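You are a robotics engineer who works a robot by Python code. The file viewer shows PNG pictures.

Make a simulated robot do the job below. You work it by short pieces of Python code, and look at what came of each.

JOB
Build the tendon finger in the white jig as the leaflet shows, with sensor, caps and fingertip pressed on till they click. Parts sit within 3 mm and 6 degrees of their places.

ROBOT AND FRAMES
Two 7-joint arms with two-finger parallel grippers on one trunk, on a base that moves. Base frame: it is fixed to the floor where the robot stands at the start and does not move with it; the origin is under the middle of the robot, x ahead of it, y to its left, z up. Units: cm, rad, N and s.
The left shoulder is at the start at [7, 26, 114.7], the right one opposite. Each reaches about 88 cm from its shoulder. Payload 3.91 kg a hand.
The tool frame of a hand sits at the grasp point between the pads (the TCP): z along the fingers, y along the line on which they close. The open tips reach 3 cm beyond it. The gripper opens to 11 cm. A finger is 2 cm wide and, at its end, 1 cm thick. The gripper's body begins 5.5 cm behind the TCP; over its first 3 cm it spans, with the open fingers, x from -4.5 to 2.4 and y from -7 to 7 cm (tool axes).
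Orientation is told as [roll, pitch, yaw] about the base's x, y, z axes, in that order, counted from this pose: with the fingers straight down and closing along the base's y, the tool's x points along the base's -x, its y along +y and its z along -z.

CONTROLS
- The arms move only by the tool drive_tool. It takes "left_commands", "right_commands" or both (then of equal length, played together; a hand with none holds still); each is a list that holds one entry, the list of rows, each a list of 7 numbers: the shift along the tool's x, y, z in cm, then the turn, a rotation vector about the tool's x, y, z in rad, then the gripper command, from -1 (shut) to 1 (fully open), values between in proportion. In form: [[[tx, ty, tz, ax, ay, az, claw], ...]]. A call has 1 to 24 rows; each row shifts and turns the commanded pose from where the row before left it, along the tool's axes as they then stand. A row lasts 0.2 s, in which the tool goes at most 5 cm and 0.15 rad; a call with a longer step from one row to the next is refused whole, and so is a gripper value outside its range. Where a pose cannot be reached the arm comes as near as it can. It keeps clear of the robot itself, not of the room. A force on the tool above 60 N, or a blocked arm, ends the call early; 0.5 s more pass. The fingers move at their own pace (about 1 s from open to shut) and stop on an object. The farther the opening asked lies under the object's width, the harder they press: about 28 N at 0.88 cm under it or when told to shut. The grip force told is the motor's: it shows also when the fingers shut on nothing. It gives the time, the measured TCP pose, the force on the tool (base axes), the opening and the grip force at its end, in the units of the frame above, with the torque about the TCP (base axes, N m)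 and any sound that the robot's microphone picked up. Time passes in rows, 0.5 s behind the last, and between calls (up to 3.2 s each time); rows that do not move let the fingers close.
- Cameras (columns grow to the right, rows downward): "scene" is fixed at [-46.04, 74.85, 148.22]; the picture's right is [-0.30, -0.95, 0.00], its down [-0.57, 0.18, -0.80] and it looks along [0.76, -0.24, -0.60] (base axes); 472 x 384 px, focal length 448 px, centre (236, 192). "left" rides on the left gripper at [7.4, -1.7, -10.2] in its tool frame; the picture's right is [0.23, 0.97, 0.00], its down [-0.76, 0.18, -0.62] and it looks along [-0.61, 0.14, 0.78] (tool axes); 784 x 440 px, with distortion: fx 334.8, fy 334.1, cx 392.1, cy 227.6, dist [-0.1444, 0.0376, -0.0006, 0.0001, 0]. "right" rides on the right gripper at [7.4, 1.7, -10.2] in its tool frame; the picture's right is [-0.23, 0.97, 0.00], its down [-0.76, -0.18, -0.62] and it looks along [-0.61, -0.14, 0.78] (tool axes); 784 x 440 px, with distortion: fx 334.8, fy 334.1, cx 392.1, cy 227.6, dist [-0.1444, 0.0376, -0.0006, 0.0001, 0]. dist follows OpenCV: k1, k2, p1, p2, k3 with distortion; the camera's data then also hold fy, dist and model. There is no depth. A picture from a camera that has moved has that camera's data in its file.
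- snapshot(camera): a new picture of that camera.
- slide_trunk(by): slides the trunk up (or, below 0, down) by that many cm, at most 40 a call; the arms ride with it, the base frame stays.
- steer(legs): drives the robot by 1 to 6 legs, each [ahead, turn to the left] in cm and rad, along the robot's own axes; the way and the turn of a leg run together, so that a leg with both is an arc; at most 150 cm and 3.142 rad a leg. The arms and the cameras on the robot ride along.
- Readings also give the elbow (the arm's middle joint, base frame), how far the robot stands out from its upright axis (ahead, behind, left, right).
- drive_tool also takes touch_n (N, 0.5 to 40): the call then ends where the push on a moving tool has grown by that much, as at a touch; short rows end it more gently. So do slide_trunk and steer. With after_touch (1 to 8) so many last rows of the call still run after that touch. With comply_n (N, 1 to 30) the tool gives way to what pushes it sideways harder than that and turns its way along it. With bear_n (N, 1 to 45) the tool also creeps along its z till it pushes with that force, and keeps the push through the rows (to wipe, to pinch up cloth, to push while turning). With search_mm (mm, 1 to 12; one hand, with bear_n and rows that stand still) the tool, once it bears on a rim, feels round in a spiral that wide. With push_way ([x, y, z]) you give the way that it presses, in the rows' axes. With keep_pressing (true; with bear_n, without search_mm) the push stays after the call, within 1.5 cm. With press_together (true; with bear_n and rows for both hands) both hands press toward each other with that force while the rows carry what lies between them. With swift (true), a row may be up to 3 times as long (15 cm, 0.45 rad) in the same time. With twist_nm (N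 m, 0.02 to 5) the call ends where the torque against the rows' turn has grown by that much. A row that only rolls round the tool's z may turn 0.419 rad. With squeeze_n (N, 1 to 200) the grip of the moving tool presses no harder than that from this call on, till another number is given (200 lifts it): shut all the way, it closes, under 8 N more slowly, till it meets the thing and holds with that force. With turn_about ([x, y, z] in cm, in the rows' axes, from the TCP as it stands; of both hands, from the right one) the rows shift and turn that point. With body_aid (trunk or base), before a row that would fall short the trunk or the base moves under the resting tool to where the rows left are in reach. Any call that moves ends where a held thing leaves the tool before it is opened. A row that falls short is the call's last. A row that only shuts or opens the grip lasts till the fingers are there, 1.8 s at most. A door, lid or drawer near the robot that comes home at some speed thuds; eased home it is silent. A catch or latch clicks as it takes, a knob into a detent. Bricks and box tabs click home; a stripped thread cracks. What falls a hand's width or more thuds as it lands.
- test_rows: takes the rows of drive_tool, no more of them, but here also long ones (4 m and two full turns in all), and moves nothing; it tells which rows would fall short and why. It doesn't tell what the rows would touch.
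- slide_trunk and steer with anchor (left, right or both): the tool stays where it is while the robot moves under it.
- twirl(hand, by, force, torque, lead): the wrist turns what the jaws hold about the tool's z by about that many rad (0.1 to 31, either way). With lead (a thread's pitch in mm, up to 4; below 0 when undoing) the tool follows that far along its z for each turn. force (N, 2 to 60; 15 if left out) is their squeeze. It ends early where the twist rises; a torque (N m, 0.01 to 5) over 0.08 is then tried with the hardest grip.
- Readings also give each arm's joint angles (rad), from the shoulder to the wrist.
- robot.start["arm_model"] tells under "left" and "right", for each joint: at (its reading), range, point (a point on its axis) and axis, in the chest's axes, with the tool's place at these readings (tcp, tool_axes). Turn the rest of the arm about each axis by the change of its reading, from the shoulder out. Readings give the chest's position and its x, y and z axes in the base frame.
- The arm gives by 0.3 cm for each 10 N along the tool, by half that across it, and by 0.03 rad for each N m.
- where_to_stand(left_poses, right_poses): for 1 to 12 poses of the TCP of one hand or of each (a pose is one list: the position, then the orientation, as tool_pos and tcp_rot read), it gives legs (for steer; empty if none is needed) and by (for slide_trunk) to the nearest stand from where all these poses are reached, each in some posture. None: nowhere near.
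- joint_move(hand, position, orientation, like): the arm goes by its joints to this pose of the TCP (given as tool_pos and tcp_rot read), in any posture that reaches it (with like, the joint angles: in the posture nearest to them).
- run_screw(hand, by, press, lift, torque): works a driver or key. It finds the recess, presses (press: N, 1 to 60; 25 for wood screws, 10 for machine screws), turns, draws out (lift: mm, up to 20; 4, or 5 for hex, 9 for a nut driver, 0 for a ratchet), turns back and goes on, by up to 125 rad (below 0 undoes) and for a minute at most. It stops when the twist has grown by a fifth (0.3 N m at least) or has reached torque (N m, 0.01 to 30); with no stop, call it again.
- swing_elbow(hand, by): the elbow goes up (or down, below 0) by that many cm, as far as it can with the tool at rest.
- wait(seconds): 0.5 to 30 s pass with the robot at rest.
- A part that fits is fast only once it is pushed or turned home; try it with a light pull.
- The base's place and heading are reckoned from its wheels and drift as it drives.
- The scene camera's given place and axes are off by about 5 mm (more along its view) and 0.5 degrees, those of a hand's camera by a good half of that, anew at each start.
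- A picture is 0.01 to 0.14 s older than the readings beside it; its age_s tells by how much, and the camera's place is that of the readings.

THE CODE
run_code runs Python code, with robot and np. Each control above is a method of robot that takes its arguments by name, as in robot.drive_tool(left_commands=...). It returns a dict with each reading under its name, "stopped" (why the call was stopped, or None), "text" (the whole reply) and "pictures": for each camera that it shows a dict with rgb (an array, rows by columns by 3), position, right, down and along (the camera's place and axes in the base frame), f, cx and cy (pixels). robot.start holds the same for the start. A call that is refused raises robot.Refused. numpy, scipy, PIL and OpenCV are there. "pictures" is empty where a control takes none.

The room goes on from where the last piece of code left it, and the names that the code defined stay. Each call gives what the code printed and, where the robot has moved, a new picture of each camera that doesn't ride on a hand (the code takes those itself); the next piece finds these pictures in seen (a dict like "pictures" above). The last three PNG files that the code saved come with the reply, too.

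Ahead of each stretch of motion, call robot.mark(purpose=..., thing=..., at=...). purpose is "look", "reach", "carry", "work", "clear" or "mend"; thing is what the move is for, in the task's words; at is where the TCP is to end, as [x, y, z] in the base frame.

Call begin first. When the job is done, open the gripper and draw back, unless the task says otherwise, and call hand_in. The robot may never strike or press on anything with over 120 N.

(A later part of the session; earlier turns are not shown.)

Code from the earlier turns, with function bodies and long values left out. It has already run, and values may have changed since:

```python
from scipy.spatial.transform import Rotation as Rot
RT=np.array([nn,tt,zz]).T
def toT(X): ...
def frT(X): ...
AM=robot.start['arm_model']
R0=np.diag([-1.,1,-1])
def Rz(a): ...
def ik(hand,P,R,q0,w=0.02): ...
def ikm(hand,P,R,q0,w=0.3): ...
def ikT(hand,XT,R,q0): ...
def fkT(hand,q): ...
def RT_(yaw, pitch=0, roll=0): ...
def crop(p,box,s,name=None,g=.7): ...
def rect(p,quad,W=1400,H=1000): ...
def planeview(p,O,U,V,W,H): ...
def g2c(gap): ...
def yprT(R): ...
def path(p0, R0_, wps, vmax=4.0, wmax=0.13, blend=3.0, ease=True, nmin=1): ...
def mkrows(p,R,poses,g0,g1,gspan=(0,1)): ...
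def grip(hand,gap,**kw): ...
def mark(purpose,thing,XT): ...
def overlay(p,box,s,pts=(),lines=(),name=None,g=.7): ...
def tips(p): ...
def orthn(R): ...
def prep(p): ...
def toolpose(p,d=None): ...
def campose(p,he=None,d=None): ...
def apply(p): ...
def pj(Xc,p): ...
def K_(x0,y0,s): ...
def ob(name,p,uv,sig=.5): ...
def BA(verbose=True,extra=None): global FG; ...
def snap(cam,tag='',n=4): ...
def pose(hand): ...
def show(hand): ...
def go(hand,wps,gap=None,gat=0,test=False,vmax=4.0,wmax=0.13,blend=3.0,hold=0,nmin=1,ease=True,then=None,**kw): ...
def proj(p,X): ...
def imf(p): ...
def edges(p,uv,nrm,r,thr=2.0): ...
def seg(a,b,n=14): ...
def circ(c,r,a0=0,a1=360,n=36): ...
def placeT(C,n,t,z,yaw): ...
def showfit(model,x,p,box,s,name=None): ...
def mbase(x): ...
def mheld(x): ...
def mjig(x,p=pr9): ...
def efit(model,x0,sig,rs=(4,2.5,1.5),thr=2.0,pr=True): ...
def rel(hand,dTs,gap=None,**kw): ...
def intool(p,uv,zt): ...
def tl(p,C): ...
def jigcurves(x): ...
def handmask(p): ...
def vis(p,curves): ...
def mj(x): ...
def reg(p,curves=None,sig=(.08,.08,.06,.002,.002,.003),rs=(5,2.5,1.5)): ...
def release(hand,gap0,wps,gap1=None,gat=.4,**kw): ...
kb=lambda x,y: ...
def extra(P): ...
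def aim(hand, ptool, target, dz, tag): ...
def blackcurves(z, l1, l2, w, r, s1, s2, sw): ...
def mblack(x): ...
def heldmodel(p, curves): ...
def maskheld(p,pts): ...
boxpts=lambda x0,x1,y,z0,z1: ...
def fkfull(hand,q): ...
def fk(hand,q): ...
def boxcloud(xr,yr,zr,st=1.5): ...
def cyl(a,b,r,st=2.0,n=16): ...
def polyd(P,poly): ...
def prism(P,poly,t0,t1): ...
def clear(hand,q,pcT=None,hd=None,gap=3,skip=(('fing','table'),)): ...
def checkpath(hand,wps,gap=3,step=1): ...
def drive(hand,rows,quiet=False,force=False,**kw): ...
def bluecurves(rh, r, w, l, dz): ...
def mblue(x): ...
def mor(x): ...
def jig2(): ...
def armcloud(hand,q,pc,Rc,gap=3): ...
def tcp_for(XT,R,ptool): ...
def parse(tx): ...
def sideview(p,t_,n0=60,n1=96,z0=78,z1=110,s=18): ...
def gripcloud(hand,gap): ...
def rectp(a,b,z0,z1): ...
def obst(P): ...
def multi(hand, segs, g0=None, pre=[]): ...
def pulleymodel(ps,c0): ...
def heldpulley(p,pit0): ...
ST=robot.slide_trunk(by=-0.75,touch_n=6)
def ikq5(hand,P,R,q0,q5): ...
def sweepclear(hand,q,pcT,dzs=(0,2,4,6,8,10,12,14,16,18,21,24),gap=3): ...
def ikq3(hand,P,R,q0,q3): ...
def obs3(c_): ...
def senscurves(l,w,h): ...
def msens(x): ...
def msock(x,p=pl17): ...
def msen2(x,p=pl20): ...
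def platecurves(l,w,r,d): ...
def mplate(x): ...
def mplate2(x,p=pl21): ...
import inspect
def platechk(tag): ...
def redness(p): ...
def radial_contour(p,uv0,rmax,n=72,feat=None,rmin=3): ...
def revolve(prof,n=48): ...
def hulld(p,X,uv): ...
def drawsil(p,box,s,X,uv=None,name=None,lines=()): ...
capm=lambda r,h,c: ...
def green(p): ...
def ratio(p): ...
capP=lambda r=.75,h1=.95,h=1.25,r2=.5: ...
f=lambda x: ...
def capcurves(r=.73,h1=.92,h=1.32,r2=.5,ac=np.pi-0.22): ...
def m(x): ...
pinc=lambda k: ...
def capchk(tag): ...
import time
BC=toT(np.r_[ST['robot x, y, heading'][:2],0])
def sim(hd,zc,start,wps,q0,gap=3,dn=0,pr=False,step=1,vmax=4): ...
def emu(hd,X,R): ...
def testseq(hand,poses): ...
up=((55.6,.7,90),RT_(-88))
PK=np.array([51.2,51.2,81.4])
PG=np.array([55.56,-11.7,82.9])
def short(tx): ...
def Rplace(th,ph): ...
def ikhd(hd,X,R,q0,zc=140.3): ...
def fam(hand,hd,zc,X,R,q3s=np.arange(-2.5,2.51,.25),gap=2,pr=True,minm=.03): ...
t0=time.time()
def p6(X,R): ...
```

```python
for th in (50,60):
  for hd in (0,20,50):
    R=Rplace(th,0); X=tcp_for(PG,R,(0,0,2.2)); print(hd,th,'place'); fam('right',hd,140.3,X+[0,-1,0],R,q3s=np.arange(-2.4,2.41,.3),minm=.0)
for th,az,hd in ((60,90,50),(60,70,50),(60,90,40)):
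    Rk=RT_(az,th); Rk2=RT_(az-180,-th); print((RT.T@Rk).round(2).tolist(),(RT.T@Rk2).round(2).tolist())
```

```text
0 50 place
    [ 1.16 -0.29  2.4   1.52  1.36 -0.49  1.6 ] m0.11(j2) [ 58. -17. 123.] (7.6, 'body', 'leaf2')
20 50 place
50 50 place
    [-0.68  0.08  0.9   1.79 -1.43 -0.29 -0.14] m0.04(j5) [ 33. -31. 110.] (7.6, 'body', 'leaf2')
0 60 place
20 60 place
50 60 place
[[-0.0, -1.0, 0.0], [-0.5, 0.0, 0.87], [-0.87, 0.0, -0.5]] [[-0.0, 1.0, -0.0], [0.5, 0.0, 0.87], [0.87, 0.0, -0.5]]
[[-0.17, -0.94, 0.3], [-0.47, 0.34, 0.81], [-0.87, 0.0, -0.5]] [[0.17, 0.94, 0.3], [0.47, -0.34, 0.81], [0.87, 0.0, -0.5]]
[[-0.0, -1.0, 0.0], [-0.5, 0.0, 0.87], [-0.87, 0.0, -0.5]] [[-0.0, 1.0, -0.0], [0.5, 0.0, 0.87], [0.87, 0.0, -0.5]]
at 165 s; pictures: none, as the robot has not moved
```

```python
def best(hand,hd,zc,X,R,seeds,bc=None):
    bc=BC if bc is None else bc
    Rc=Rz(np.radians(hd)); pc=np.array([bc[0],bc[1],zc])+Rc@[.2,-.2,0]; P=Rc.T@(np.array(X)-pc); Rr_=Rc.T@RT.T@R
    lo,hi=np.array(AM[hand]['range']).T; out=[]
    for s_ in seeds:
        q,e=ikm(hand,P,Rr_,np.array(s_,float))
        m=np.minimum(q-lo,hi-q); m[1]=min(m[1],(q[1]+.12) if hand=='left' else (.12-q[1]))
        el=Rc@fk(hand,q)[2][3]+pc
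        out.append('%s e%.1f m%.2f(j%d) el%s'%(q.round(2),e,m.min(),m.argmin()+1,el.round(0)))
    return ' || '.join(out)
print(AM['right']['range'])
qr=np.array(ST['right_joint angles'])
for hd in (-20,0,20):
  for th in (50,62):
    for ph in (0,25):
        R=Rplace(th,ph); X=tcp_for(PG,R,(0,0,2.2)); print(hd,th,ph,best('right',hd,140.3,X+[0,-1,0],R,[qr,[-.3,-.3,.5,1.8,-1,-1.3,-.5]]))
```

```text
[[-1.15192, 2.96706], [-0.40143, 2.56563], [-2.56563, 2.56563], [0.03491, 2.51327], [-1.46608, 1.46608], [-2.00713, 2.00713], [-3.00197, 3.00197]]
-20 50 0 [ 0.24 -0.39 -0.08  1.22  1.27 -1.89 -2.99] e1.6 m0.01(j2) el[ 32. -17. 107.] || [ 0.33 -0.39  0.63  0.99 -1.46 -1.6  -0.87] e1.2 m0.01(j2) el[ 33. -20. 107.]
-20 50 25 [ 0.07 -0.39 -0.14  1.58  1.1  -1.82 -2.99] e6.7 m0.01(j2) el[ 26. -15. 106.] || [ 0.2   0.21 -0.57  1.45 -1.   -0.49 -0.49] e0.0 m-0.09(j2) el[ 23. -36. 104.]
-20 62 0 [ 0.18 -0.39 -0.24  1.31  1.21 -1.73 -2.81] e0.7 m0.01(j2) el[ 30. -16. 107.] || [ 0.24 -0.39  0.36  1.19 -1.46 -1.61 -0.68] e0.3 m0.01(j5) el[ 31. -18. 107.]
-20 62 25 [-0.01 -0.08 -0.17  1.56 -1.02 -0.99 -0.86] e0.0 m0.20(j2) el[ 20. -24. 103.] || [ 0.05  0.06 -0.38  1.57 -0.96 -0.88 -0.67] e0.0 m0.06(j2) el[ 20. -30. 103.]
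0 50 0 [ 0.08 -0.39  0.37  1.6   0.92 -1.9  -2.81] e0.0 m0.01(j2) el[ 31. -13. 105.] || [ 0.5  -0.39  1.56  1.14 -1.46 -2.   -1.31] e4.4 m0.01(j2) el[ 43. -14. 109.]
0 50 25 [-0.01 -0.39  0.25  1.79  1.02 -1.86 -2.99] e5.9 m0.01(j2) el[ 28. -12. 105.] || [-0.1   0.44 -0.37  1.73 -0.82 -0.44 -0.39] e0.0 m-0.32(j2) el[ 25. -41. 105.]
0 62 0 [-0.02 -0.36  0.16  1.71  0.75 -1.77 -2.47] e0.0 m0.05(j2) el[ 28. -13. 105.] || [ 0.1  -0.39  0.7   1.54 -1.46 -1.57 -0.77] e3.1 m0.01(j2) el[ 31. -13. 105.]
0 62 25 [-0.07 -0.39  0.09  1.86  1.16 -1.65 -2.99] e4.8 m0.01(j2) el[ 26. -12. 105.] || [-0.16  0.33 -0.31  1.83 -0.77 -0.78 -0.47] e0.0 m-0.21(j2) el[ 22. -37. 104.]
20 50 0 [ 0.03 -0.39  0.8   1.81  0.87 -2.   -2.88] e0.2 m0.01(j2) el[ 33.  -9. 105.] || [-0.22  0.76 -0.35  1.81 -0.86 -0.25  0.27] e0.0 m-0.64(j2) el[ 39. -47. 112.]
20 50 25 [-0.04 -0.39  0.65  1.96  0.98 -1.96 -2.99] e6.6 m0.01(j2) el[ 30. -10. 105.] || [-0.51  0.31  0.16  1.87 -0.85 -0.39 -0.5 ] e0.0 m-0.19(j2) el[ 24. -38. 107.]
20 62 0 [-0.1  -0.34  0.49  1.9   0.94 -1.86 -2.68] e0.0 m0.06(j2) el[ 29. -12. 104.] || [-0.08  0.8  -0.53  1.91 -0.9  -0.52  0.47] e0.0 m-0.68(j2) el[ 43. -46. 113.]
20 62 25 [-0.14 -0.39  0.43  2.05  1.17 -1.74 -2.99] e5.4 m0.01(j7) el[ 27. -10. 105.] || [-0.53  0.26  0.09  1.99 -0.68 -0.69 -0.55] e0.0 m-0.14(j2) el[ 22. -37. 107.]
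at 165 s; pictures: none, as the robot has not moved
```

```python
exec(inspect.getsource(fam).replace("(q[1]+.12) if hand=='left' else (.12-q[1])","q[1]+.15"))
exec(inspect.getsource(best).replace("(q[1]+.12) if hand=='left' else (.12-q[1])","q[1]+.15"))
for th in (55,):
  for hd in (20,50):
    R=Rplace(th,0); X=tcp_for(PG,R,(0,0,2.2)); print(hd,th,'place'); fam('right',hd,140.3,X+[0,-1,0],R,q3s=np.arange(-1.5,1.51,.3),minm=.0)
  for hd,az in ((50,90),(50,65),(50,40),(40,90)):
    R=RT_(az-180,-th); X=tcp_for(PK,R,(0,0,2.2)); print(hd,th,az,'pick'); fam('right',hd,140.3,X,R,q3s=np.arange(-1.5,1.51,.5),minm=.0)
```

```text
20 55 place
    [ 0.44  1.04 -1.5   1.89 -0.25 -0.26  0.6 ] m0.63(j4) [ 53. -48. 121.] (-2.5, 'elbow', 'wall')
    [ 0.24  1.02 -1.2   1.88 -0.39 -0.27  0.54] m0.63(j4) [ 50. -49. 119.] (-2.4, 'elbow', 'wall')
    [ 0.06  0.96 -0.9   1.88 -0.55 -0.29  0.48] m0.64(j4) [ 47. -49. 117.] (-2.3, 'elbow', 'wall')
    [-0.1   0.86 -0.6   1.87 -0.73 -0.33  0.4 ] m0.65(j4) [ 43. -48. 114.] (-2.6, 'elbow', 'wall')
    [-0.21  0.71 -0.3   1.85 -0.96 -0.4   0.31] m0.50(j5) [ 39. -45. 111.] (-1.0, 'elbow', 'wall')
    [-0.25  0.5  -0.    1.82 -1.24 -0.5   0.21] m0.23(j5) [ 35. -41. 107.] (3.3, 'elbow', 'wall')
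50 55 place
    [-0.22  1.25 -1.5   1.93  0.6  -0.17  0.55] m0.58(j4) [ 68. -36. 126.] (7.9, 'body', 'leaf2')
    [-0.45  1.23 -1.2   1.94  0.49 -0.16  0.52] m0.58(j4) [ 66. -38. 126.] (6.5, 'elbow', 'wall')
    [-0.65  1.19 -0.9   1.94  0.37 -0.15  0.48] m0.50(j1) [ 64. -40. 126.] (4.8, 'elbow', 'wall')
    [-0.83  1.11 -0.6   1.94  0.21 -0.14  0.43] m0.32(j1) [ 60. -42. 126.] (3.1, 'elbow', 'wall')
    [-0.96  0.97 -0.3   1.95 -0.01 -0.13  0.35] m0.19(j1) [ 56. -43. 125.] (2.0, 'elbow', 'wall')
    [-1.01  0.76  0.    1.94 -0.32 -0.14  0.25] m0.14(j1) [ 49. -44. 123.] (2.4, 'elbow', 'wall')
    [-0.97  0.5   0.3   1.93 -0.7  -0.19  0.13] m0.19(j1) [ 41. -43. 119.] (2.3, 'elbow', 'wall')
    [-0.84  0.25  0.6   1.9  -1.09 -0.28  0.01] m0.31(j1) [ 35. -38. 114.] (6.6, 'elbow', 'wall')
    [-0.67  0.06  0.9   1.86 -1.44 -0.41 -0.08] m0.02(j5) [ 33. -31. 110.] (7.9, 'body', 'leaf2')
50 55 90 pick
    [ 0.66  0.03 -1.5   0.84  0.1  -0.25 -2.19] m0.18(j2) [ 56.   8. 111.] (5.3, 'flange', 'table')
    [ 0.49 -0.03 -1.    0.84 -0.04 -0.23 -2.67] m0.12(j2) [ 52.   6. 108.] (5.3, 'flange', 'table')
50 55 65 pick
    [ 0.58 -0.14 -1.5   0.73  0.41 -0.57 -2.11] m0.01(j2) [ 50.  10. 109.] (5.3, 'flange', 'table')
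50 55 40 pick
40 55 90 pick
at 165 s; pictures: none, as the robot has not moved
```

```python
BC0=BC.copy()
def stand(hd,d):
    global BC
    BC=BC0+d*np.array([np.cos(np.radians(hd)),np.sin(np.radians(hd)),0]); return BC
t0=time.time()
for hd,d in ((55,8),(50,14)):
    print('stand',hd,d,stand(hd,d))
    for yw in (0,):
        print(' yaw',yw); fam('right',hd,140.3,np.array([86.45,20.67,83.3]),RT_(yw),q3s=np.arange(-2.4,2.41,.3),gap=3,minm=-.1)
print(time.time()-t0)
```

```text
stand 55 8 [22.661  6.828  0.   ]
 yaw 0
    [ 1.04  0.8  -1.8   1.2  -0.87 -0.13  2.93] m0.07(j7) [ 83.   3. 125.] (1.1, 'j5', 'back')
    [ 0.9   0.8  -1.5   1.16 -1.   -0.24  2.8 ] m0.20(j7) [ 82.   2. 123.] (-0.1, 'j5', 'back')
    [ 0.77  0.79 -1.2   1.13 -1.1  -0.37  2.68] m0.33(j7) [ 80.   0. 120.] (-1.0, 'j5', 'back')
    [ 0.64  0.75 -0.9   1.09 -1.2  -0.52  2.55] m0.27(j5) [ 79.  -0. 118.] (-1.7, 'j5', 'back')
    [ 0.54  0.68 -0.6   1.06 -1.28 -0.7   2.42] m0.19(j5) [ 77.  -1. 115.] (-2.0, 'j5', 'back')
    [ 0.46  0.59 -0.3   1.03 -1.33 -0.9   2.27] m0.13(j5) [ 75.  -0. 113.] (-1.7, 'j5', 'back')
    [ 0.4   0.48 -0.    1.02 -1.36 -1.12  2.09] m0.11(j5) [ 72.   1. 111.] (-0.6, 'j5', 'back')
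    [ 0.36  0.35  0.3   1.05 -1.29 -1.36  1.83] m0.18(j5) [ 68.   2. 108.] (-0.3, 'fore', 'leaf2')
    [ 0.38  0.08  0.3   1.16  1.01 -1.52 -0.35] m0.23(j2) [ 61.   9. 106.] (-0.2, 'fore', 'leaf1')
    [ 0.55 -0.02  0.6   1.03  1.34 -1.24 -0.88] m0.13(j5) [ 62.  15. 109.] (-0.3, 'fore', 'leaf1')
    [ 0.67 -0.08  0.9   1.02  1.35 -1.   -1.1 ] m0.07(j2) [ 62.  19. 112.] (-0.3, 'fore', 'leaf1')
    [ 0.79 -0.12  1.2   1.05  1.3  -0.77 -1.28] m0.03(j2) [ 63.  21. 114.] (-0.3, 'fore', 'leaf1')
    [ 0.92 -0.13  1.5   1.09  1.21 -0.55 -1.44] m0.02(j2) [ 64.  24. 117.] (1.4, 'fore', 'leaf1')
    [ 1.05 -0.11  1.8   1.13  1.09 -0.35 -1.61] m0.04(j2) [ 66.  25. 121.] (1.7, 'fing', 'teal')
    [ 1.18 -0.05  2.1   1.19  0.92 -0.18 -1.79] m0.10(j2) [ 69.  25. 124.] (1.7, 'fing', 'teal')
    [ 1.29  0.04  2.4   1.24  0.72 -0.03 -1.99] m0.17(j3) [ 72.  25. 128.] (1.7, 'fing', 'teal')
stand 50 14 [27.072 11.     0.   ]
 yaw 0
    [ 0.87  0.8  -1.5   1.35 -1.02 -0.35  2.87] m0.13(j7) [ 85.   1. 122.] (-0.9, 'j5', 'back')
    [ 0.72  0.78 -1.2   1.32 -1.14 -0.47  2.76] m0.24(j7) [ 83.  -1. 119.] (-1.7, 'j5', 'back')
    [ 0.59  0.73 -0.9   1.28 -1.25 -0.61  2.65] m0.22(j5) [ 81.  -2. 117.] (-2.4, 'j5', 'back')
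    [ 0.47  0.65 -0.6   1.25 -1.35 -0.77  2.53] m0.12(j5) [ 79.  -2. 114.] (-2.7, 'j5', 'back')
    [ 0.38  0.55 -0.3   1.21 -1.44 -0.96  2.4 ] m0.02(j5) [ 76.  -1. 111.] (-2.5, 'j5', 'back')
    [ 1.18 -0.2   2.1   1.37  0.9  -0.27 -1.88] m-0.05(j2) [ 70.  29. 124.] (1.7, 'fing', 'teal')
    [ 1.3  -0.1   2.4   1.41  0.69 -0.14 -2.06] m0.05(j2) [ 74.  28. 128.] (1.5, 'j5', 'back')
7.521630525588989
at 165 s; pictures: none, as the robot has not moved
```

```python
SK=tuple((k,o) for k in ('fing','body','cam') for o in ('table','foot1','foot2'))+(('fing','teal'),)
def chestT(hd,zc):
    Rc=Rz(np.radians(hd)); return np.array([BC[0],BC[1],zc])+Rc@[.2,-.2,0],Rc
t0=time.time()
for hd,d in ((55,3),):
    stand(hd,d); pc,Rc=chestT(hd,140.3)
    for yw,pt in ((0,0),(20,0),(20,8),(40,0),(40,8),(40,15),(65,8),(65,15),(90,0),(90,12),(-90,0),(-110,-10),(-135,-14)):
        R=RT_(yw,pt); X=tcp_for((86.45,20.67,80.6),R,(0,0,2.7)); q=np.array([.9,.8,-1.5,1.1,-1,-.24,2.8-np.radians(yw)-(2*np.pi if yw<0 else 0)]); print(yw,pt)
        for q3 in (-1.0,-1.5,-2.0):
            res=[]; qq=q.copy()
            for dz in (0,5,10,15,20):
                qq,e=ikq3('right',Rc.T@(X+[0,0,dz]-pc),Rc.T@RT.T@R,qq,q3)
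                if dz==0: qs=qq
                c=clear('right',qq,pc,hd,3,SK); res.append('%s%.1f %s/%s'%('!' if e>.1 else '',c[0][0],c[0][1],c[0][2]))
            print('   ',qs.round(1),res)
print(time.time()-t0)
```

```text
0 0
    [ 0.8  0.6 -1.   0.8 -1.2 -0.4  2.4] ['-0.9 j5/back', '-1.4 j5/back', '-1.5 j5/back', '!-0.8 j5/back', '!0.0 j5/back']
    [ 1.   0.7 -1.5  0.9 -1.  -0.2  2.7] ['0.5 j5/back', '0.4 j5/back', '-0.3 cam/leaf1', '0.3 cam/leaf1', '!0.4 j5/back']
    [ 1.1  0.6 -2.   1.  -0.8  0.1  3. ] ['2.7 j5/back', '!1.8 cam/leaf1', '!-0.2 cam/leaf1', '!1.0 cam/leaf1', '!0.8 j5/back']
20 0
    [ 0.8  0.6 -1.   0.8 -1.2 -0.4  2.1] ['-0.9 j5/back', '-1.4 j5/back', '-1.5 j5/back', '!-0.8 j5/back', '!0.0 j5/back']
    [ 1.   0.7 -1.5  0.9 -1.  -0.2  2.3] ['0.5 j5/back', '0.4 j5/back', '0.5 cam/leaf1', '0.7 cam/leaf1', '1.2 j5/back']
    [ 1.1  0.6 -2.   1.  -0.8  0.1  2.6] ['2.7 body/back', '1.7 cam/leaf1', '0.5 cam/leaf1', '0.7 cam/leaf1', '2.7 body/back']
20 8
    [ 0.7  0.7 -1.   1.  -1.  -0.6  2.2] ['1.8 j5/back', '1.4 j5/back', '1.1 cam/leaf1', '!1.2 cam/leaf1', '!2.3 j5/back']
    [ 0.9  0.7 -1.5  1.1 -0.9 -0.3  2.4] ['2.3 j5/leaf1', '1.6 cam/leaf1', '1.1 cam/leaf1', '1.1 cam/leaf1', '3.6 body/leaf1']
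    [ 1.1  0.7 -2.   1.1 -0.7 -0.2  2.7] ['1.1 j5/leaf1', '1.6 cam/leaf1', '1.1 cam/leaf1', '1.1 cam/leaf1', '3.6 body/leaf1']
40 0
    [ 0.8  0.6 -1.   0.8 -1.2 -0.4  1.7] ['-0.9 j5/back', '-1.4 j5/back', '-1.5 j5/back', '!-0.8 j5/back', '!0.0 j5/back']
    [ 1.   0.7 -1.5  0.9 -1.  -0.2  2. ] ['0.5 j5/back', '0.4 j5/back', '0.5 j5/back', '0.8 j5/back', '1.2 j5/back']
    [ 1.1  0.6 -2.   1.  -0.8  0.1  2.3] ['2.0 body/back', '2.0 body/back', '2.0 body/back', '2.0 body/back', '2.0 body/back']
40 8
    [ 0.7  0.7 -1.   1.1 -1.  -0.5  1.8] ['1.5 j5/back', '1.1 j5/back', '1.0 j5/back', '1.3 j5/back', '!1.9 j5/back']
    [ 0.9  0.8 -1.5  1.1 -0.9 -0.3  2.1] ['2.7 j5/back', '2.5 j5/back', '2.6 j5/back', '1.5 body/leaf1', '2.7 body/leaf1']
    [ 1.1  0.7 -2.   1.2 -0.7 -0.1  2.3] ['2.0 j5/leaf1', '2.5 j6/leaf1', '2.8 body/leaf1', '1.5 body/leaf1', '2.7 body/leaf1']
40 15
    [ 0.6  0.8 -1.   1.2 -0.9 -0.6  1.8] ['0.2 fore/leaf2', '1.8 j6/leaf1', '2.2 body/leaf1', '0.4 body/leaf1', '1.9 body/leaf1']
    [ 0.9  0.8 -1.5  1.2 -0.7 -0.4  2.1] ['1.7 fore/leaf2', '1.7 j6/leaf1', '2.2 body/leaf1', '0.4 body/leaf1', '1.9 body/leaf1']
    [ 1.1  0.8 -2.   1.3 -0.6 -0.3  2.3] ['2.0 j6/leaf1', '0.7 j6/leaf1', '2.2 body/leaf1', '0.4 body/leaf1', '1.9 body/leaf1']
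65 8
    [ 0.7  0.7 -1.   1.  -1.  -0.4  1.3] ['0.7 j5/back', '0.3 j5/back', '0.2 j5/back', '0.4 j5/back', '!1.0 j5/back']
    [ 0.9  0.8 -1.5  1.1 -0.8 -0.2  1.6] ['1.8 body/back', '1.7 j5/back', '1.0 cam/leaf2', '1.4 cam/leaf2', '1.8 body/back']
    [ 1.1  0.8 -2.   1.1 -0.6 -0.1  1.8] ['1.8 body/back', '1.8 body/back', '1.0 cam/leaf2', '1.4 cam/leaf2', '1.8 body/back']
65 15
    [ 0.6  0.8 -1.   1.2 -0.8 -0.4  1.3] ['0.7 fore/leaf2', '1.8 j5/back', '0.5 cam/leaf2', '0.8 cam/leaf2', '2.2 j5/back']
    [ 0.9  0.9 -1.5  1.2 -0.7 -0.3  1.6] ['1.4 fore/leaf2', '1.9 cam/leaf2', '0.5 cam/leaf2', '0.8 cam/leaf2', '2.3 body/back']
    [ 1.1  0.8 -2.   1.3 -0.5 -0.2  1.8] ['1.7 j6/leaf2', '1.9 cam/leaf2', '0.5 cam/leaf2', '0.8 cam/leaf2', '2.3 body/back']
90 0
    [ 0.8  0.6 -1.   0.8 -1.2 -0.4  0.8] ['-0.9 j5/back', '-1.4 j5/back', '-1.5 j5/back', '!-0.8 j5/back', '!0.0 j5/back']
    [ 1.   0.7 -1.5  0.9 -1.  -0.2  1.1] ['0.5 j5/back', '0.4 j5/back', '0.5 j5/back', '0.8 j5/back', '1.2 j5/back']
    [ 1.1  0.6 -2.   1.  -0.8  0.1  1.4] ['1.8 body/back', '1.8 body/back', '1.8 body/back', '1.8 body/back', '1.8 body/back']
90 12
    [ 0.7  0.8 -1.   1.  -1.  -0.3  0.9] ['-0.2 j5/back', '-0.6 j5/back', '-0.7 j5/back', '-0.5 j5/back', '-0.1 j5/back']
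    [ 0.9  0.8 -1.5  1.1 -0.8 -0.1  1.1] ['0.9 j5/back', '0.7 j5/back', '0.7 j5/back', '0.7 cam/leaf2', '1.3 j5/back']
    [ 1.1  0.8 -2.   1.1 -0.5  0.   1.4] ['1.8 body/back', '1.8 body/back', '1.8 body/back', '0.7 cam/leaf2', '1.8 body/back']
-90 0
    [ 0.8  0.6 -1.   0.8 -1.2 -0.4 -2.3] ['-0.9 j5/back', '-1.4 j5/back', '-1.5 j5/back', '!-0.8 j5/back', '!0.0 j5/back']
    [ 1.   0.7 -1.5  0.9 -1.  -0.2 -2. ] ['0.5 j5/back', '0.4 j5/back', '0.5 j5/back', '0.8 j5/back', '1.2 j5/back']
    [ 1.1  0.6 -2.   1.  -0.8  0.1 -1.8] ['1.8 body/back', '1.8 body/back', '1.8 body/back', '1.8 body/back', '1.8 body/back']
-110 -10
    [ 0.7  0.8 -1.   1.1 -1.  -0.4 -1.9] ['0.8 j5/back', '0.5 j5/back', '0.4 j5/back', '0.6 j5/back', '1.0 j5/back']
    [ 0.9  0.8 -1.5  1.1 -0.8 -0.2 -1.6] ['1.3 cam/back', '1.3 cam/back', '1.3 cam/back', '1.3 cam/back', '1.3 cam/back']
    [ 1.1  0.8 -2.   1.2 -0.6 -0.1 -1.4] ['1.3 cam/back', '1.3 cam/back', '1.3 cam/back', '1.3 cam/back', '1.3 cam/back']
-135 -14
    [ 0.6  0.8 -1.   1.2 -0.9 -0.5 -1.4] ['0.2 fore/leaf2', '0.3 cam/back', '0.3 cam/back', '0.3 cam/back', '0.3 cam/back']
    [ 0.9  0.8 -1.5  1.2 -0.7 -0.4 -1.2] ['0.3 cam/back', '0.3 cam/back', '0.3 cam/back', '0.3 cam/back', '0.3 cam/back']
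    [ 1.1  0.8 -2.   1.3 -0.6 -0.2 -0.9] ['0.3 cam/back', '0.3 cam/back', '0.3 cam/back', '0.3 cam/back', '0.3 cam/back']
6.004565715789795
at 165 s; pictures: none, as the robot has not moved
```

```python
def simr(hd,zc,start,wps,q0,gap=3,step=1,vmax=4,hand='right',blend=3):
    pc,Rc=chestT(hd,zc); W=[];Rl=start[1]
    for X,Rw in wps: Rl=Rl if Rw is None else Rw; W.append((frT(X),Rl))
    q=np.array(q0,float); ps=[(frT(start[0]),start[1])]+path(frT(start[0]),start[1],W,vmax=vmax,blend=blend)
    for i,(P_,R_) in enumerate(ps):
        q,e=ik(hand,Rc.T@(toT(P_)-pc),Rc.T@RT.T@R_,q,w=.3)
        if i%step==0 or i==len(ps)-1:
            c=clear(hand,q,pc,hd,gap,SK); print(toT(P_).round(1),yprT(R_).round(0),'e%.1f'%e,q.round(2),(Rc@fk(hand,q)[2][3]+pc).round(0),c[:2])
    return q
hd=55; stand(hd,4); pc,Rc=chestT(hd,140.3)
Rf=RT_(35,9); Xf=tcp_for((86.45,20.67,80.6),Rf,(0,0,2.7)); print(Xf)
Xa=np.array([66,15,108.]); qa,e=ikq3('right',Rc.T@(Xa-pc),Rc.T@RT.T@Rf,np.array([.9,.8,-1.5,1.6,-1,-.3,2.1]),-1.8); print(qa,e)
for u in np.linspace(0,1,11):
    q=qr+(qa-qr)*u; P_,R_,pts=fk('right',q); print((Rc@P_+pc).round(1),(Rc@R_)[:,2].round(2),(Rc@pts[3]+pc).round(0),clear('right',q,pc,hd,8)[:2])
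q=simr(hd,140.3,(Xa,Rf),[((85,17.5,106),None),((85.8,18.5,95),None),(Xf+[0,0,5],None),(Xf,None)],qa)
q=simr(hd,140.3,(Xf,Rf),[(Xf+[0,0,5],None),((85.8,18.5,95),None),((85,17.5,106),None),((72,15,105),None),((60,5,96),None),((55.6,-5.3,91),None),((55.6,-5.3,88),None)],q,step=2)
```

```text
[86.104 20.428 83.267]
[ 1.478  1.12  -1.815  2.401 -1.177 -0.369  2.982] 5.3893236783413
[52.3 13.9 91.9] [-0.16  0.44 -0.88] [ 35. -11. 104.] [(10.7, 'fing', 'leaf1'), (11.5, 'fing', 'foot1')]
[58.5 22.4 97.2] [ 0.05  0.51 -0.86] [ 42.  -8. 103.] [(6.2, 'fing', 'leaf1'), (9.5, 'body', 'leaf1')]
[ 61.9  30.5 104.9] [ 0.23  0.65 -0.73] [ 49.  -5. 102.] [(7.4, 'fing', 'leaf1'), (11.0, 'body', 'leaf1')]
[ 61.5  37.  113.2] [ 0.29  0.8  -0.52] [ 57.  -2. 104.] [(12.1, 'elbow', 'leaf2'), (12.2, 'fing', 'leaf1')]
[ 58.   40.9 119.5] [ 0.21  0.92 -0.32] [ 64.   1. 107.] [(8.0, 'elbow', 'leaf2'), (12.5, 'fore', 'leaf2')]
[ 53.4  42.1 122. ] [ 0.03  0.97 -0.22] [ 70.   2. 112.] [(6.3, 'elbow', 'leaf2'), (9.7, 'fore', 'leaf2')]
[ 50.3  40.7 120.4] [-0.16  0.95 -0.27] [ 75.   2. 117.] [(6.1, 'elbow', 'leaf2'), (9.1, 'fore', 'leaf2')]
[ 50.7  37.2 116.1] [-0.27  0.85 -0.44] [ 79.   1. 123.] [(7.8, 'elbow', 'back'), (8.5, 'elbow', 'leaf2')]
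[ 54.8  31.7 111.3] [-0.26  0.7  -0.67] [ 82.  -1. 129.] [(5.6, 'elbow', 'back'), (9.5, 'fore', 'back')]
[ 61.5  24.  107.8] [-0.16  0.48 -0.86] [ 83.  -4. 134.] [(4.6, 'elbow', 'back'), (7.7, 'fore', 'back')]
[ 68.4  14.4 106.7] [-0.03  0.21 -0.98] [ 84.  -9. 138.] [(4.6, 'elbow', 'back'), (6.5, 'fing', 'leaf2')]
[ 66.  15. 108.] [35.  9.  0.] e5.3 [ 1.93  0.98 -2.52  2.43 -0.75 -0.45  2.95] [ 84.  -5. 146.] [(4.6, 'elbow', 'back'), (7.2, 'fore', 'back')]
[ 67.9  15.2 107.8] [35.  9.  0.] e4.6 [ 1.95  0.97 -2.52  2.38 -0.78 -0.4   2.95] [ 83.  -5. 146.] [(4.6, 'elbow', 'back'), (7.2, 'fore', 'back')]
[ 71.7  15.7 107.4] [35.  9.  0.] e3.0 [ 1.27  1.1  -1.47  2.25 -1.42 -0.32  2.95] [ 83.  -8. 135.] [(4.5, 'elbow', 'back'), (4.6, 'fing', 'leaf1')]
[ 75.5  16.2 107. ] [35.  9.  0.] e1.1 [ 1.36  1.08 -1.57  2.17 -1.42 -0.32  2.95] [ 84.  -7. 136.] [(2.7, 'fing', 'leaf1'), (4.4, 'elbow', 'back')]
[ 79.3  16.7 106.6] [35.  9.  0.] e0.0 [ 1.37  1.08 -1.57  2.05 -1.41 -0.32  2.87] [ 84.  -7. 136.] [(1.9, 'fing', 'leaf1'), (4.5, 'elbow', 'back')]
[ 83.   17.2 106.1] [35.  9.  0.] e0.0 [ 1.37  1.09 -1.57  1.91 -1.37 -0.29  2.71] [ 84.  -8. 136.] [(3.4, 'fing', 'leaf1'), (4.5, 'elbow', 'back')]
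[ 85.   17.7 104. ] [35.  9.  0.] e0.0 [ 1.33  1.08 -1.58  1.79 -1.3  -0.3   2.6 ] [ 84.  -7. 135.] [(3.0, 'body', 'leaf1'), (4.4, 'body', 'back')]
[ 85.4  18.  100.3] [35.  9.  0.] e0.0 [ 1.26  1.05 -1.61  1.71 -1.2  -0.33  2.54] [ 83.  -7. 134.] [(1.5, 'body', 'leaf1'), (4.0, 'body', 'back')]
[85.7 18.4 96.5] [35.  9.  0.] e0.0 [ 1.19  1.01 -1.63  1.62 -1.1  -0.34  2.47] [ 83.  -6. 132.] [(1.3, 'body', 'leaf1'), (3.7, 'j5', 'back')]
[85.9 19.2 92.7] [35.  9.  0.] e0.0 [ 1.13  0.95 -1.65  1.51 -1.01 -0.34  2.41] [ 82.  -4. 130.] [(3.0, 'body', 'leaf1'), (3.3, 'flange', 'leaf1')]
[86.1 20.1 88.9] [35.  9.  0.] e0.0 [ 1.07  0.88 -1.67  1.38 -0.92 -0.33  2.35] [ 82.  -2. 127.] [(2.4, 'j6', 'leaf1'), (3.4, 'body', 'back')]
[86.1 20.4 85.2] [35.  9.  0.] e0.0 [ 1.02  0.82 -1.69  1.26 -0.83 -0.3   2.29] [ 81.  -1. 125.] [(2.5, 'j6', 'leaf1'), (3.4, 'body', 'back')]
[86.1 20.4 83.3] [35.  9.  0.] e0.0 [ 0.99  0.79 -1.7   1.19 -0.79 -0.28  2.26] [ 80.  -0. 124.] [(2.5, 'j5', 'leaf1'), (3.4, 'body', 'back')]
[86.1 20.4 83.3] [35.  9.  0.] e0.0 [ 0.99  0.79 -1.7   1.19 -0.79 -0.28  2.26] [ 80.  -0. 124.] [(2.5, 'j5', 'leaf1'), (3.4, 'body', 'back')]
[86.1 20.1 88.9] [35.  9.  0.] e0.0 [ 1.08  0.88 -1.67  1.38 -0.92 -0.33  2.35] [ 82.  -2. 127.] [(2.4, 'j6', 'leaf1'), (3.4, 'body', 'back')]
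[85.7 18.4 96.5] [35.  9.  0.] e0.0 [ 1.2   1.01 -1.63  1.62 -1.1  -0.34  2.47] [ 83.  -6. 132.] [(1.3, 'body', 'leaf1'), (3.7, 'j5', 'back')]
[ 85.   17.7 104.1] [35.  9.  0.] e0.0 [ 1.34  1.08 -1.59  1.79 -1.29 -0.29  2.6 ] [ 84.  -7. 135.] [(3.1, 'body', 'leaf1'), (4.4, 'body', 'back')]
[ 79.2  16.4 105.6] [35.  9.  0.] e0.0 [ 1.35  1.08 -1.6   2.05 -1.38 -0.34  2.86] [ 84.  -8. 136.] [(2.3, 'fing', 'leaf1'), (4.2, 'body', 'leaf2')]
[ 71.9  14.6 104.6] [35.  9.  0.] e2.1 [ 1.14  1.1  -1.42  2.24 -1.42 -0.42  2.95] [ 83.  -9. 132.] [(4.6, 'body', 'leaf2'), (4.6, 'elbow', 'back')]
[ 66.6  10.5 100.9] [35.  9.  0.] e2.7 [ 1.67  0.98 -2.52  2.39 -0.71 -0.69  2.95] [ 84.  -5. 140.] [(4.8, 'elbow', 'back'), (5.1, 'fing', 'leaf2')]
[61.4  6.2 97.1] [35.  9.  0.] e2.1 [ 1.4   0.93 -2.52  2.45 -0.59 -0.99  2.95] [ 83.  -3. 134.] [(5.3, 'elbow', 'back'), (8.0, 'fing', 'leaf2')]
[58.   0.3 93.7] [35.  9.  0.] e0.5 [ 1.16  0.89 -2.52  2.46 -0.53 -1.22  2.95] [ 82.  -4. 128.] [(6.7, 'elbow', 'back'), (9.9, 'fing', 'leaf2')]
[55.6 -5.3 89.8] [35.  9.  0.] e0.1 [ 0.11  1.17 -1.71  2.36  0.47 -1.21  1.53] [ 74. -24. 123.] [(10.0, 'fing', 'leaf2'), (11.2, 'elbow', 'leaf2')]
[55.6 -5.3 88. ] [35.  9.  0.] e0.0 [ 0.11  1.14 -1.72  2.3   0.47 -1.18  1.55] [ 74. -23. 122.] [(9.2, 'fing', 'leaf2'), (10.5, 'elbow', 'leaf2')]
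at 165 s; pictures: none, as the robot has not moved
```

```python
for hd,bc in ((55,(13.0,1.5)),):
    BC=np.array([bc[0],bc[1],0]); pc,Rc=chestT(hd,140.3); print('shoulder',Rc@[7,-26,0]+pc)
    Rf=RT_(40,8); Xf=tcp_for((86.45,20.67,80.6),Rf,(0,0,2.7))
    Xa=np.array([70,15,105.]); Ra=RT_(70,14)
    qa,e=ikq3('right',Rc.T@(Xa-pc),Rc.T@RT.T@Ra,np.array([.9,.8,-1.5,1.6,-1,-.3,2.1]),-1.7); print(qa,e)
    for u in np.linspace(0,1,6):
        q=qr+(qa-qr)*u; P_,R_,pts=fk('right',q); print((Rc@P_+pc).round(1),(Rc@R_)[:,2].round(2),(Rc@pts[3]+pc).round(0),clear('right',q,pc,hd,8)[:2])
    q=simr(hd,140.3,(Xa,Ra),[((86,16.5,104.5),RT_(42,8)),((86,17.5,95),Rf),(Xf+[0,0,5],None),(Xf,None)],qa)
    Rp=RT_(90,8)
    q=simr(hd,140.3,(Xf,Rf),[(Xf+[0,0,5],None),((86,17.5,95),None),((86,16.5,104.5),None),((72,15,104.5),Ra),((55.6,-5.3,91),Rp),((55.6,-5.3,88),None)],q,step=2)
    th=50; Rk=RT_(-90,-th); Xk=tcp_for(PK,Rk,(0,0,2.2)); print('pick')
    q=simr(hd,140.3,((55.6,-5.3,88),Rp),[((55.6,-5.3,92),None),((53,20,92),RT_(180,0,0)),(Xk+[0,-4,4],Rk),(Xk,None)],q,step=3)
    Rl=Rplace(th,0); Xl=tcp_for(PG,Rl,(0,0,2.2)); print('place')
    q=simr(hd,140.3,(Xk,Rk),[(Xk+[0,0,8],None),((53,15,93),Rk@Rz(np.pi/2)),(Xl+[0,-3,7],Rl),(Xl+[0,-3,0],None),(Xl+[0,1.4,0],None)],q,step=3)
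```

```text
shoulder [ 38.592  -7.63  140.3  ]
[ 1.381  1.154 -1.7    2.118 -1.147 -0.371  2.194] 2.578382925976333e-13
[44.9 11.8 91.9] [-0.16  0.44 -0.88] [ 27. -13. 104.] [(15.4, 'cam', 'table'), (15.6, 'body', 'table')]
[ 55.4  27.4 102.1] [ 0.23  0.58 -0.78] [ 42.  -7. 102.] [(11.8, 'fing', 'leaf1'), (15.6, 'body', 'leaf1')]
[ 54.7  39.  114.4] [ 0.3   0.85 -0.43] [ 56.  -3. 107.] [(14.4, 'elbow', 'leaf2'), (18.6, 'fore', 'leaf2')]
[ 50.6  41.2 115.5] [ 0.03  0.93 -0.36] [ 67.  -2. 116.] [(11.8, 'elbow', 'leaf2'), (13.7, 'fore', 'leaf2')]
[ 56.9  33.2 108.2] [-0.06  0.72 -0.69] [ 74.  -5. 127.] [(13.0, 'elbow', 'back'), (13.7, 'fing', 'leaf1')]
[ 70.  15. 105.] [ 0.08  0.23 -0.97] [ 76. -12. 136.] [(5.1, 'fing', 'leaf2'), (6.6, 'fing', 'leaf1')]
[ 70.  15. 105.] [70. 14.  0.] e0.0 [ 1.38  1.15 -1.7   2.12 -1.15 -0.37  2.19] [ 76. -12. 136.] [(6.4, 'fing', 'leaf1'), (7.2, 'fing', 'leaf2')]
[ 71.9  15.2 104.9] [67. 13.  0.] e0.0 [ 1.39  1.15 -1.7   2.05 -1.15 -0.34  2.2 ] [ 76. -12. 137.] [(5.7, 'fing', 'leaf1'), (6.1, 'fing', 'leaf2')]
[ 75.7  15.5 104.8] [60. 12.  0.] e0.0 [ 1.4   1.14 -1.69  1.91 -1.16 -0.28  2.2 ] [ 76. -12. 137.] [(3.7, 'fing', 'leaf1'), (3.8, 'body', 'leaf2')]
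[ 79.4  15.9 104.7] [53. 10.  0.] e0.0 [ 1.41  1.11 -1.69  1.75 -1.18 -0.22  2.2 ] [ 76. -11. 137.] [(3.1, 'body', 'leaf2'), (3.1, 'fing', 'leaf1')]
[ 83.2  16.2 104.6] [47.  9.  0.] e0.0 [ 1.42  1.07 -1.69  1.57 -1.19 -0.16  2.19] [ 76.  -9. 137.] [(4.1, 'body', 'leaf1'), (4.4, 'body', 'leaf2')]
[ 85.7  16.6 103.2] [42.  8.  0.] e0.0 [ 1.4   1.02 -1.7   1.42 -1.18 -0.13  2.19] [ 76.  -7. 136.] [(3.3, 'body', 'back'), (3.7, 'body', 'leaf1')]
[86.  17.  99.7] [41.  8.  0.] e0.0 [ 1.34  0.98 -1.71  1.34 -1.1  -0.13  2.16] [ 76.  -6. 134.] [(3.0, 'body', 'back'), (3.0, 'body', 'leaf1')]
[86.  17.5 96. ] [40.  8.  0.] e0.0 [ 1.27  0.93 -1.73  1.25 -1.02 -0.13  2.14] [ 76.  -5. 132.] [(2.6, 'body', 'leaf1'), (2.6, 'cam', 'leaf2')]
[86.1 18.6 92.4] [40.  8.  0.] e0.0 [ 1.21  0.86 -1.74  1.13 -0.95 -0.1   2.11] [ 75.  -2. 130.] [(3.0, 'body', 'back'), (3.1, 'cam', 'leaf2')]
[86.1 20.  88.8] [40.  8.  0.] e0.0 [ 1.15  0.76 -1.76  0.97 -0.88 -0.05  2.07] [ 74.   0. 128.] [(2.9, 'body', 'back'), (3.2, 'j6', 'leaf1')]
[86.2 20.4 85.2] [40.  8.  0.] e0.0 [ 1.09  0.68 -1.78  0.8  -0.81  0.01  2.02] [ 72.   3. 125.] [(2.2, 'j5', 'leaf1'), (2.9, 'body', 'back')]
[86.2 20.4 83.3] [40.  8.  0.] e0.0 [ 1.05  0.63 -1.8   0.69 -0.78  0.05  2.  ] [ 71.   4. 124.] [(1.6, 'j5', 'leaf1'), (2.9, 'body', 'back')]
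[86.2 20.4 83.3] [40.  8.  0.] e0.0 [ 1.05  0.62 -1.8   0.69 -0.78  0.05  2.  ] [ 71.   4. 124.] [(1.6, 'j5', 'leaf1'), (2.9, 'body', 'back')]
[86.1 20.  89. ] [40.  8.  0.] e0.0 [ 1.16  0.77 -1.77  0.98 -0.88 -0.05  2.07] [ 74.   0. 128.] [(2.9, 'body', 'back'), (3.3, 'j6', 'leaf1')]
[86.  17.4 96.4] [40.  8.  0.] e0.0 [ 1.28  0.94 -1.73  1.27 -1.02 -0.12  2.15] [ 76.  -5. 133.] [(2.6, 'body', 'leaf1'), (2.7, 'cam', 'leaf2')]
[ 85.5  16.6 103.5] [40.  8.  0.] e0.0 [ 1.41  1.03 -1.7   1.44 -1.19 -0.13  2.23] [ 76.  -7. 136.] [(3.6, 'body', 'back'), (3.8, 'body', 'leaf1')]
[ 79.6  15.8 104.5] [54. 11.  0.] e0.0 [ 1.41  1.12 -1.7   1.75 -1.16 -0.22  2.19] [ 76. -11. 137.] [(2.9, 'body', 'leaf2'), (3.3, 'fing', 'leaf1')]
[ 72.9  14.8 104.3] [68. 14.  0.] e0.0 [ 1.38  1.17 -1.71  2.02 -1.11 -0.33  2.11] [ 76. -13. 137.] [(5.0, 'body', 'leaf2'), (5.1, 'fing', 'leaf2')]
[ 68.2  10.3 101.4] [75. 13. -0.] e0.0 [ 1.28  1.24 -1.76  2.17 -1.02 -0.44  2.03] [ 75. -16. 135.] [(5.0, 'fing', 'leaf2'), (6.6, 'body', 'leaf2')]
[63.8  4.8 97.7] [80. 11. -0.] e0.0 [ 1.14  1.3  -1.83  2.26 -0.87 -0.58  1.88] [ 74. -19. 134.] [(6.9, 'fing', 'leaf2'), (8.6, 'body', 'leaf2')]
[59.4 -0.6 94.1] [85.  9. -0.] e0.0 [ 0.95  1.34 -1.92  2.3  -0.62 -0.71  1.61] [ 73. -21. 133.] [(8.9, 'fing', 'leaf2'), (10.5, 'body', 'leaf2')]
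[55.6 -5.3 89.8] [90.  8.  0.] e0.0 [ 0.72  1.32 -2.    2.24 -0.26 -0.79  1.27] [ 72. -22. 130.] [(10.0, 'fing', 'leaf2'), (11.4, 'body', 'leaf2')]
[55.6 -5.3 88. ] [90.  8.  0.] e0.0 [ 0.69  1.28 -2.    2.19 -0.21 -0.77  1.24] [ 72. -22. 129.] [(9.1, 'fing', 'leaf2'), (10.5, 'body', 'leaf2')]
pick
[55.6 -5.3 88. ] [90.  8.  0.] e0.0 [ 0.69  1.28 -2.    2.19 -0.21 -0.77  1.24] [ 72. -22. 129.] [(9.1, 'fing', 'leaf2'), (10.5, 'body', 'leaf2')]
[55.3 -2.2 92. ] [101.   7.  -1.] e0.0 [ 0.86  1.26 -1.98  2.31 -0.55 -0.81  1.34] [ 73. -20. 130.] [(11.3, 'fing', 'leaf2'), (12.5, 'body', 'leaf2')]
[54.6  4.1 92. ] [124.   5.  -2.] e0.0 [ 1.03  1.04 -1.98  2.27 -0.85 -0.76  1.34] [ 74. -11. 128.] [(12.0, 'fing', 'leaf2'), (13.0, 'body', 'leaf2')]
[54.  10.4 92. ] [146.   3.  -2.] e0.0 [ 1.14  0.83 -1.98  2.18 -1.02 -0.65  1.19] [ 74.  -2. 128.] [(13.3, 'fing', 'leaf2'), (13.8, 'fing', 'leaf1')]
[53.3 16.6 92. ] [168.   1.  -1.] e0.0 [ 1.21  0.65 -1.98  2.04 -1.1  -0.53  0.92] [ 72.   5. 128.] [(11.3, 'fing', 'leaf1'), (12.9, 'cam', 'leaf1')]
[52.8 22.6 91.5] [-172.   -4.   -4.] e0.0 [ 1.24  0.5  -2.    1.92 -1.1  -0.56  0.61] [ 70.  10. 128.] [(11.1, 'cam', 'leaf1'), (11.1, 'fing', 'leaf1')]
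[52.4 28.3 90.3] [-154.  -15.   -9.] e0.0 [ 1.24  0.41 -2.06  1.84 -0.94 -0.75  0.24] [ 68.  13. 127.] [(10.0, 'fing', 'leaf1'), (12.1, 'cam', 'leaf1')]
[52.  34.  89.2] [-136.  -27.  -12.] e0.0 [ 1.26  0.34 -2.21  1.75 -0.54 -0.85 -0.28] [ 67.  14. 127.] [(9.5, 'fing', 'leaf1'), (11.7, 'body', 'leaf1')]
[51.6 39.7 88. ] [-116.  -39.   -9.] e0.0 [ 1.29  0.23 -2.46  1.59 -0.04 -0.8  -0.76] [ 64.  17. 128.] [(9.5, 'fing', 'leaf1'), (10.9, 'body', 'leaf1')]
[51.2 46.  86. ] [-91. -50.  -0.] e0.0 [ 1.19  0.16 -2.52  1.28  0.29 -0.57 -1.22] [ 62.  18. 124.] [(8.5, 'body', 'leaf1'), (9.1, 'fing', 'leaf1')]
[51.2 49.5 82.8] [-90. -50.  -0.] e0.0 [ 1.09  0.06 -2.5   0.99  0.25 -0.42 -1.17] [ 58.  19. 120.] [(6.4, 'flange', 'table'), (6.9, 'body', 'leaf1')]
place
[51.2 49.5 82.8] [-90. -50.   0.] e0.0 [ 1.09  0.06 -2.5   0.99  0.25 -0.42 -1.17] [ 58.  19. 120.] [(6.4, 'flange', 'table'), (6.9, 'body', 'leaf1')]
[51.3 48.2 90.5] [-95. -50.  -4.] e0.0 [ 1.28  0.18 -2.45  1.37  0.19 -0.57 -1.15] [ 63.  19. 127.] [(10.7, 'body', 'leaf1'), (11.2, 'fing', 'leaf1')]
[51.7 40.  91.4] [-126.  -44.  -27.] e0.0 [ 1.24  0.38 -2.42  1.66  0.35 -0.7  -1.06] [ 68.  13. 127.] [(11.2, 'body', 'leaf1'), (11.4, 'fing', 'leaf1')]
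[52.1 31.7 91.9] [-149.  -32.  -41.] e0.0 [ 1.15  0.58 -2.42  1.87  0.57 -0.74 -1.  ] [ 71.   5. 125.] [(10.6, 'body', 'leaf1'), (11.1, 'cam', 'leaf1')]
[52.6 23.4 92.5] [-166.  -17.  -48.] e0.0 [ 1.02  0.76 -2.42  2.02  0.78 -0.68 -0.95] [ 72.  -3. 123.] [(10.9, 'cam', 'leaf1'), (11.3, 'fing', 'leaf1')]
[53.  15.2 92.9] [-180.   -0.  -50.] e0.0 [ 0.89  0.93 -2.45  2.12  0.93 -0.55 -0.8 ] [ 72. -10. 123.] [(11.0, 'cam', 'leaf2'), (13.1, 'fing', 'leaf1')]
[53.6  7.6 92.7] [164.  15. -46.] e0.0 [ 0.77  1.06 -2.48  2.16  1.03 -0.44 -0.56] [ 72. -16. 124.] [(10.9, 'cam', 'leaf2'), (13.7, 'elbow', 'leaf2')]
[54.2  0.2 92.3] [146.  28. -37.] e0.0 [ 0.66  1.18 -2.52  2.15  1.07 -0.31 -0.22] [ 71. -21. 126.] [(11.5, 'cam', 'leaf2'), (13.4, 'fing', 'leaf2')]
[54.8 -7.3 92. ] [123.  37. -23.] e0.0 [ 0.54  1.28 -2.52  2.09  1.07 -0.17  0.17] [ 70. -25. 128.] [(12.1, 'fing', 'leaf2'), (12.5, 'body', 'leaf2')]
[ 55.4 -14.8  91.3] [95. 40. -4.] e0.0 [ 0.41  1.34 -2.52  1.95  1.12 -0.02  0.62] [ 69. -27. 130.] [(11.0, 'fing', 'leaf2'), (11.1, 'body', 'leaf2')]
[ 55.6 -13.7  84.6] [90. 40.  0.] e0.0 [ 0.33  1.16 -2.45  1.72  1.13 -0.08  0.84] [ 68. -24. 124.] [(7.6, 'body', 'leaf2'), (7.9, 'fing', 'leaf2')]
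[ 55.6 -11.7  84.6] [90. 40.  0.] e0.0 [ 0.38  1.16 -2.44  1.75  1.09 -0.11  0.83] [ 69. -24. 124.] [(7.6, 'body', 'leaf2'), (7.9, 'fing', 'leaf2')]
at 165 s; pictures: none, as the robot has not moved
```

```python
hd=53; stand(hd,0); pc,Rc=chestT(hd,140.3); print('shoulder',Rc@[7,-26,0]+pc)
def jpath(q0,q1,n=21): return np.array([Rc@fk('right',q0+(q1-q0)*u)[0]+pc for u in np.linspace(0,1,n)])
def dev(P):
    d=P[-1]-P[0]; s=np.clip((P-P[0])@d/(d@d),0,1); return np.linalg.norm(P-P[0]-np.outer(s,d),axis=1).max()
res=[]
for Xa in ((60,20,102),(62,26,104),(64,22,106),(58,28,104),(66,18,104),(56,22,98)):
    for yw in (70,110):
        for pt in (14,30):
            for q3 in (-1.3,-1.7):
                Ra=RT_(yw,pt); qa,e=ikq3('right',Rc.T@(np.array(Xa)-pc),Rc.T@RT.T@Ra,np.array([1.2,1,-1.5,2,-1,-.3,2.1]),q3)
                if e<.05:
                    P=jpath(qr,qa); res.append((round(dev(P),1),round(np.linalg.norm(np.diff(P,axis=0),axis=1).sum()+np.linalg.norm(P[-1]-[72,15,105]),1),Xa,yw,pt,qa.round(2).tolist()))
for r in sorted(res)[:40]: print(r)
```

```text
shoulder [ 43.33   -9.742 140.3  ]
(np.float64(18.7), np.float64(78.5), (56, 22, 98), 110, 30, [0.78, 0.83, -1.3, 2.16, -0.93, -0.65, 1.45])
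(np.float64(18.9), np.float64(88.5), (58, 28, 104), 110, 30, [1.02, 0.73, -1.3, 2.1, -1.11, -0.51, 1.65])
(np.float64(19.7), np.float64(83.4), (62, 26, 104), 110, 30, [1.02, 0.85, -1.3, 2.08, -1.04, -0.43, 1.54])
(np.float64(20.5), np.float64(78.1), (60, 20, 102), 110, 30, [0.89, 0.96, -1.3, 2.23, -0.97, -0.52, 1.5])
(np.float64(21.3), np.float64(81.2), (64, 22, 106), 110, 30, [1.05, 0.99, -1.3, 2.17, -1.03, -0.36, 1.54])
(np.float64(21.5), np.float64(68.8), (66, 18, 104), 70, 30, [0.95, 0.96, -1.3, 2.33, -1.24, -0.84, 2.37])
(np.float64(22.1), np.float64(74.0), (66, 18, 104), 110, 30, [0.95, 1.11, -1.3, 2.17, -0.92, -0.33, 1.39])
(np.float64(22.4), np.float64(85.1), (56, 22, 98), 110, 30, [1.05, 0.84, -1.7, 2.17, -0.69, -0.63, 1.49])
(np.float64(22.9), np.float64(95.9), (58, 28, 104), 110, 30, [1.28, 0.74, -1.7, 2.11, -0.84, -0.48, 1.7])
(np.float64(23.7), np.float64(86.4), (56, 22, 98), 70, 30, [1.05, 0.58, -1.7, 2.24, -1.3, -1.1, 2.78])
(np.float64(23.7), np.float64(90.2), (62, 26, 104), 110, 30, [1.29, 0.86, -1.7, 2.09, -0.8, -0.39, 1.58])
(np.float64(24.0), np.float64(83.6), (60, 20, 102), 110, 30, [1.16, 0.97, -1.7, 2.23, -0.74, -0.51, 1.52])
(np.float64(25.1), np.float64(86.8), (64, 22, 106), 110, 30, [1.32, 1.0, -1.7, 2.18, -0.82, -0.35, 1.56])
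(np.float64(25.1), np.float64(90.1), (62, 26, 104), 70, 30, [1.29, 0.67, -1.7, 2.2, -1.2, -0.84, 2.65])
(np.float64(25.3), np.float64(74.6), (66, 18, 104), 70, 30, [1.23, 0.98, -1.7, 2.33, -1.0, -0.84, 2.36])
(np.float64(25.4), np.float64(84.4), (60, 20, 102), 70, 30, [1.17, 0.73, -1.7, 2.35, -1.28, -0.99, 2.75])
(np.float64(25.5), np.float64(99.5), (58, 28, 104), 70, 30, [1.29, 0.51, -1.7, 2.19, -1.36, -0.87, 2.88])
(np.float64(25.9), np.float64(79.4), (66, 18, 104), 110, 30, [1.24, 1.12, -1.7, 2.18, -0.74, -0.32, 1.41])
(np.float64(26.3), np.float64(86.5), (64, 22, 106), 70, 30, [1.32, 0.81, -1.7, 2.32, -1.2, -0.81, 2.64])
(np.float64(27.4), np.float64(84.8), (66, 18, 104), 110, 14, [1.09, 0.91, -1.3, 2.14, -1.37, -0.34, 1.69])
(np.float64(28.8), np.float64(110.8), (58, 28, 104), 110, 14, [1.38, 0.56, -1.7, 2.01, -1.2, -0.34, 1.96])
(np.float64(28.9), np.float64(101.8), (56, 22, 98), 110, 14, [1.18, 0.63, -1.7, 2.11, -1.16, -0.55, 1.92])
(np.float64(29.4), np.float64(103.8), (62, 26, 104), 110, 14, [1.39, 0.67, -1.7, 2.01, -1.17, -0.31, 1.84])
(np.float64(30.0), np.float64(104.3), (56, 22, 98), 70, 14, [1.17, 0.51, -1.7, 2.14, -1.41, -0.71, 2.86])
(np.float64(30.1), np.float64(113.3), (58, 28, 104), 70, 14, [1.38, 0.46, -1.7, 2.05, -1.39, -0.49, 2.84])
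(np.float64(30.2), np.float64(99.3), (60, 20, 102), 110, 14, [1.29, 0.76, -1.7, 2.19, -1.18, -0.44, 1.9])
(np.float64(30.5), np.float64(105.4), (62, 26, 104), 70, 14, [1.38, 0.59, -1.7, 2.06, -1.33, -0.47, 2.7])
(np.float64(30.8), np.float64(100.4), (64, 22, 106), 110, 14, [1.43, 0.8, -1.7, 2.12, -1.18, -0.28, 1.83])
(np.float64(31.4), np.float64(91.9), (66, 18, 104), 110, 14, [1.36, 0.92, -1.7, 2.15, -1.14, -0.31, 1.71])
(np.float64(31.4), np.float64(101.7), (60, 20, 102), 70, 14, [1.28, 0.65, -1.7, 2.24, -1.4, -0.6, 2.83])
(np.float64(31.9), np.float64(102.1), (64, 22, 106), 70, 14, [1.42, 0.71, -1.7, 2.19, -1.35, -0.45, 2.71])
(np.float64(32.1), np.float64(92.5), (66, 18, 104), 70, 14, [1.35, 0.84, -1.7, 2.22, -1.29, -0.5, 2.59])
at 165 s; pictures: none, as the robot has not moved
```

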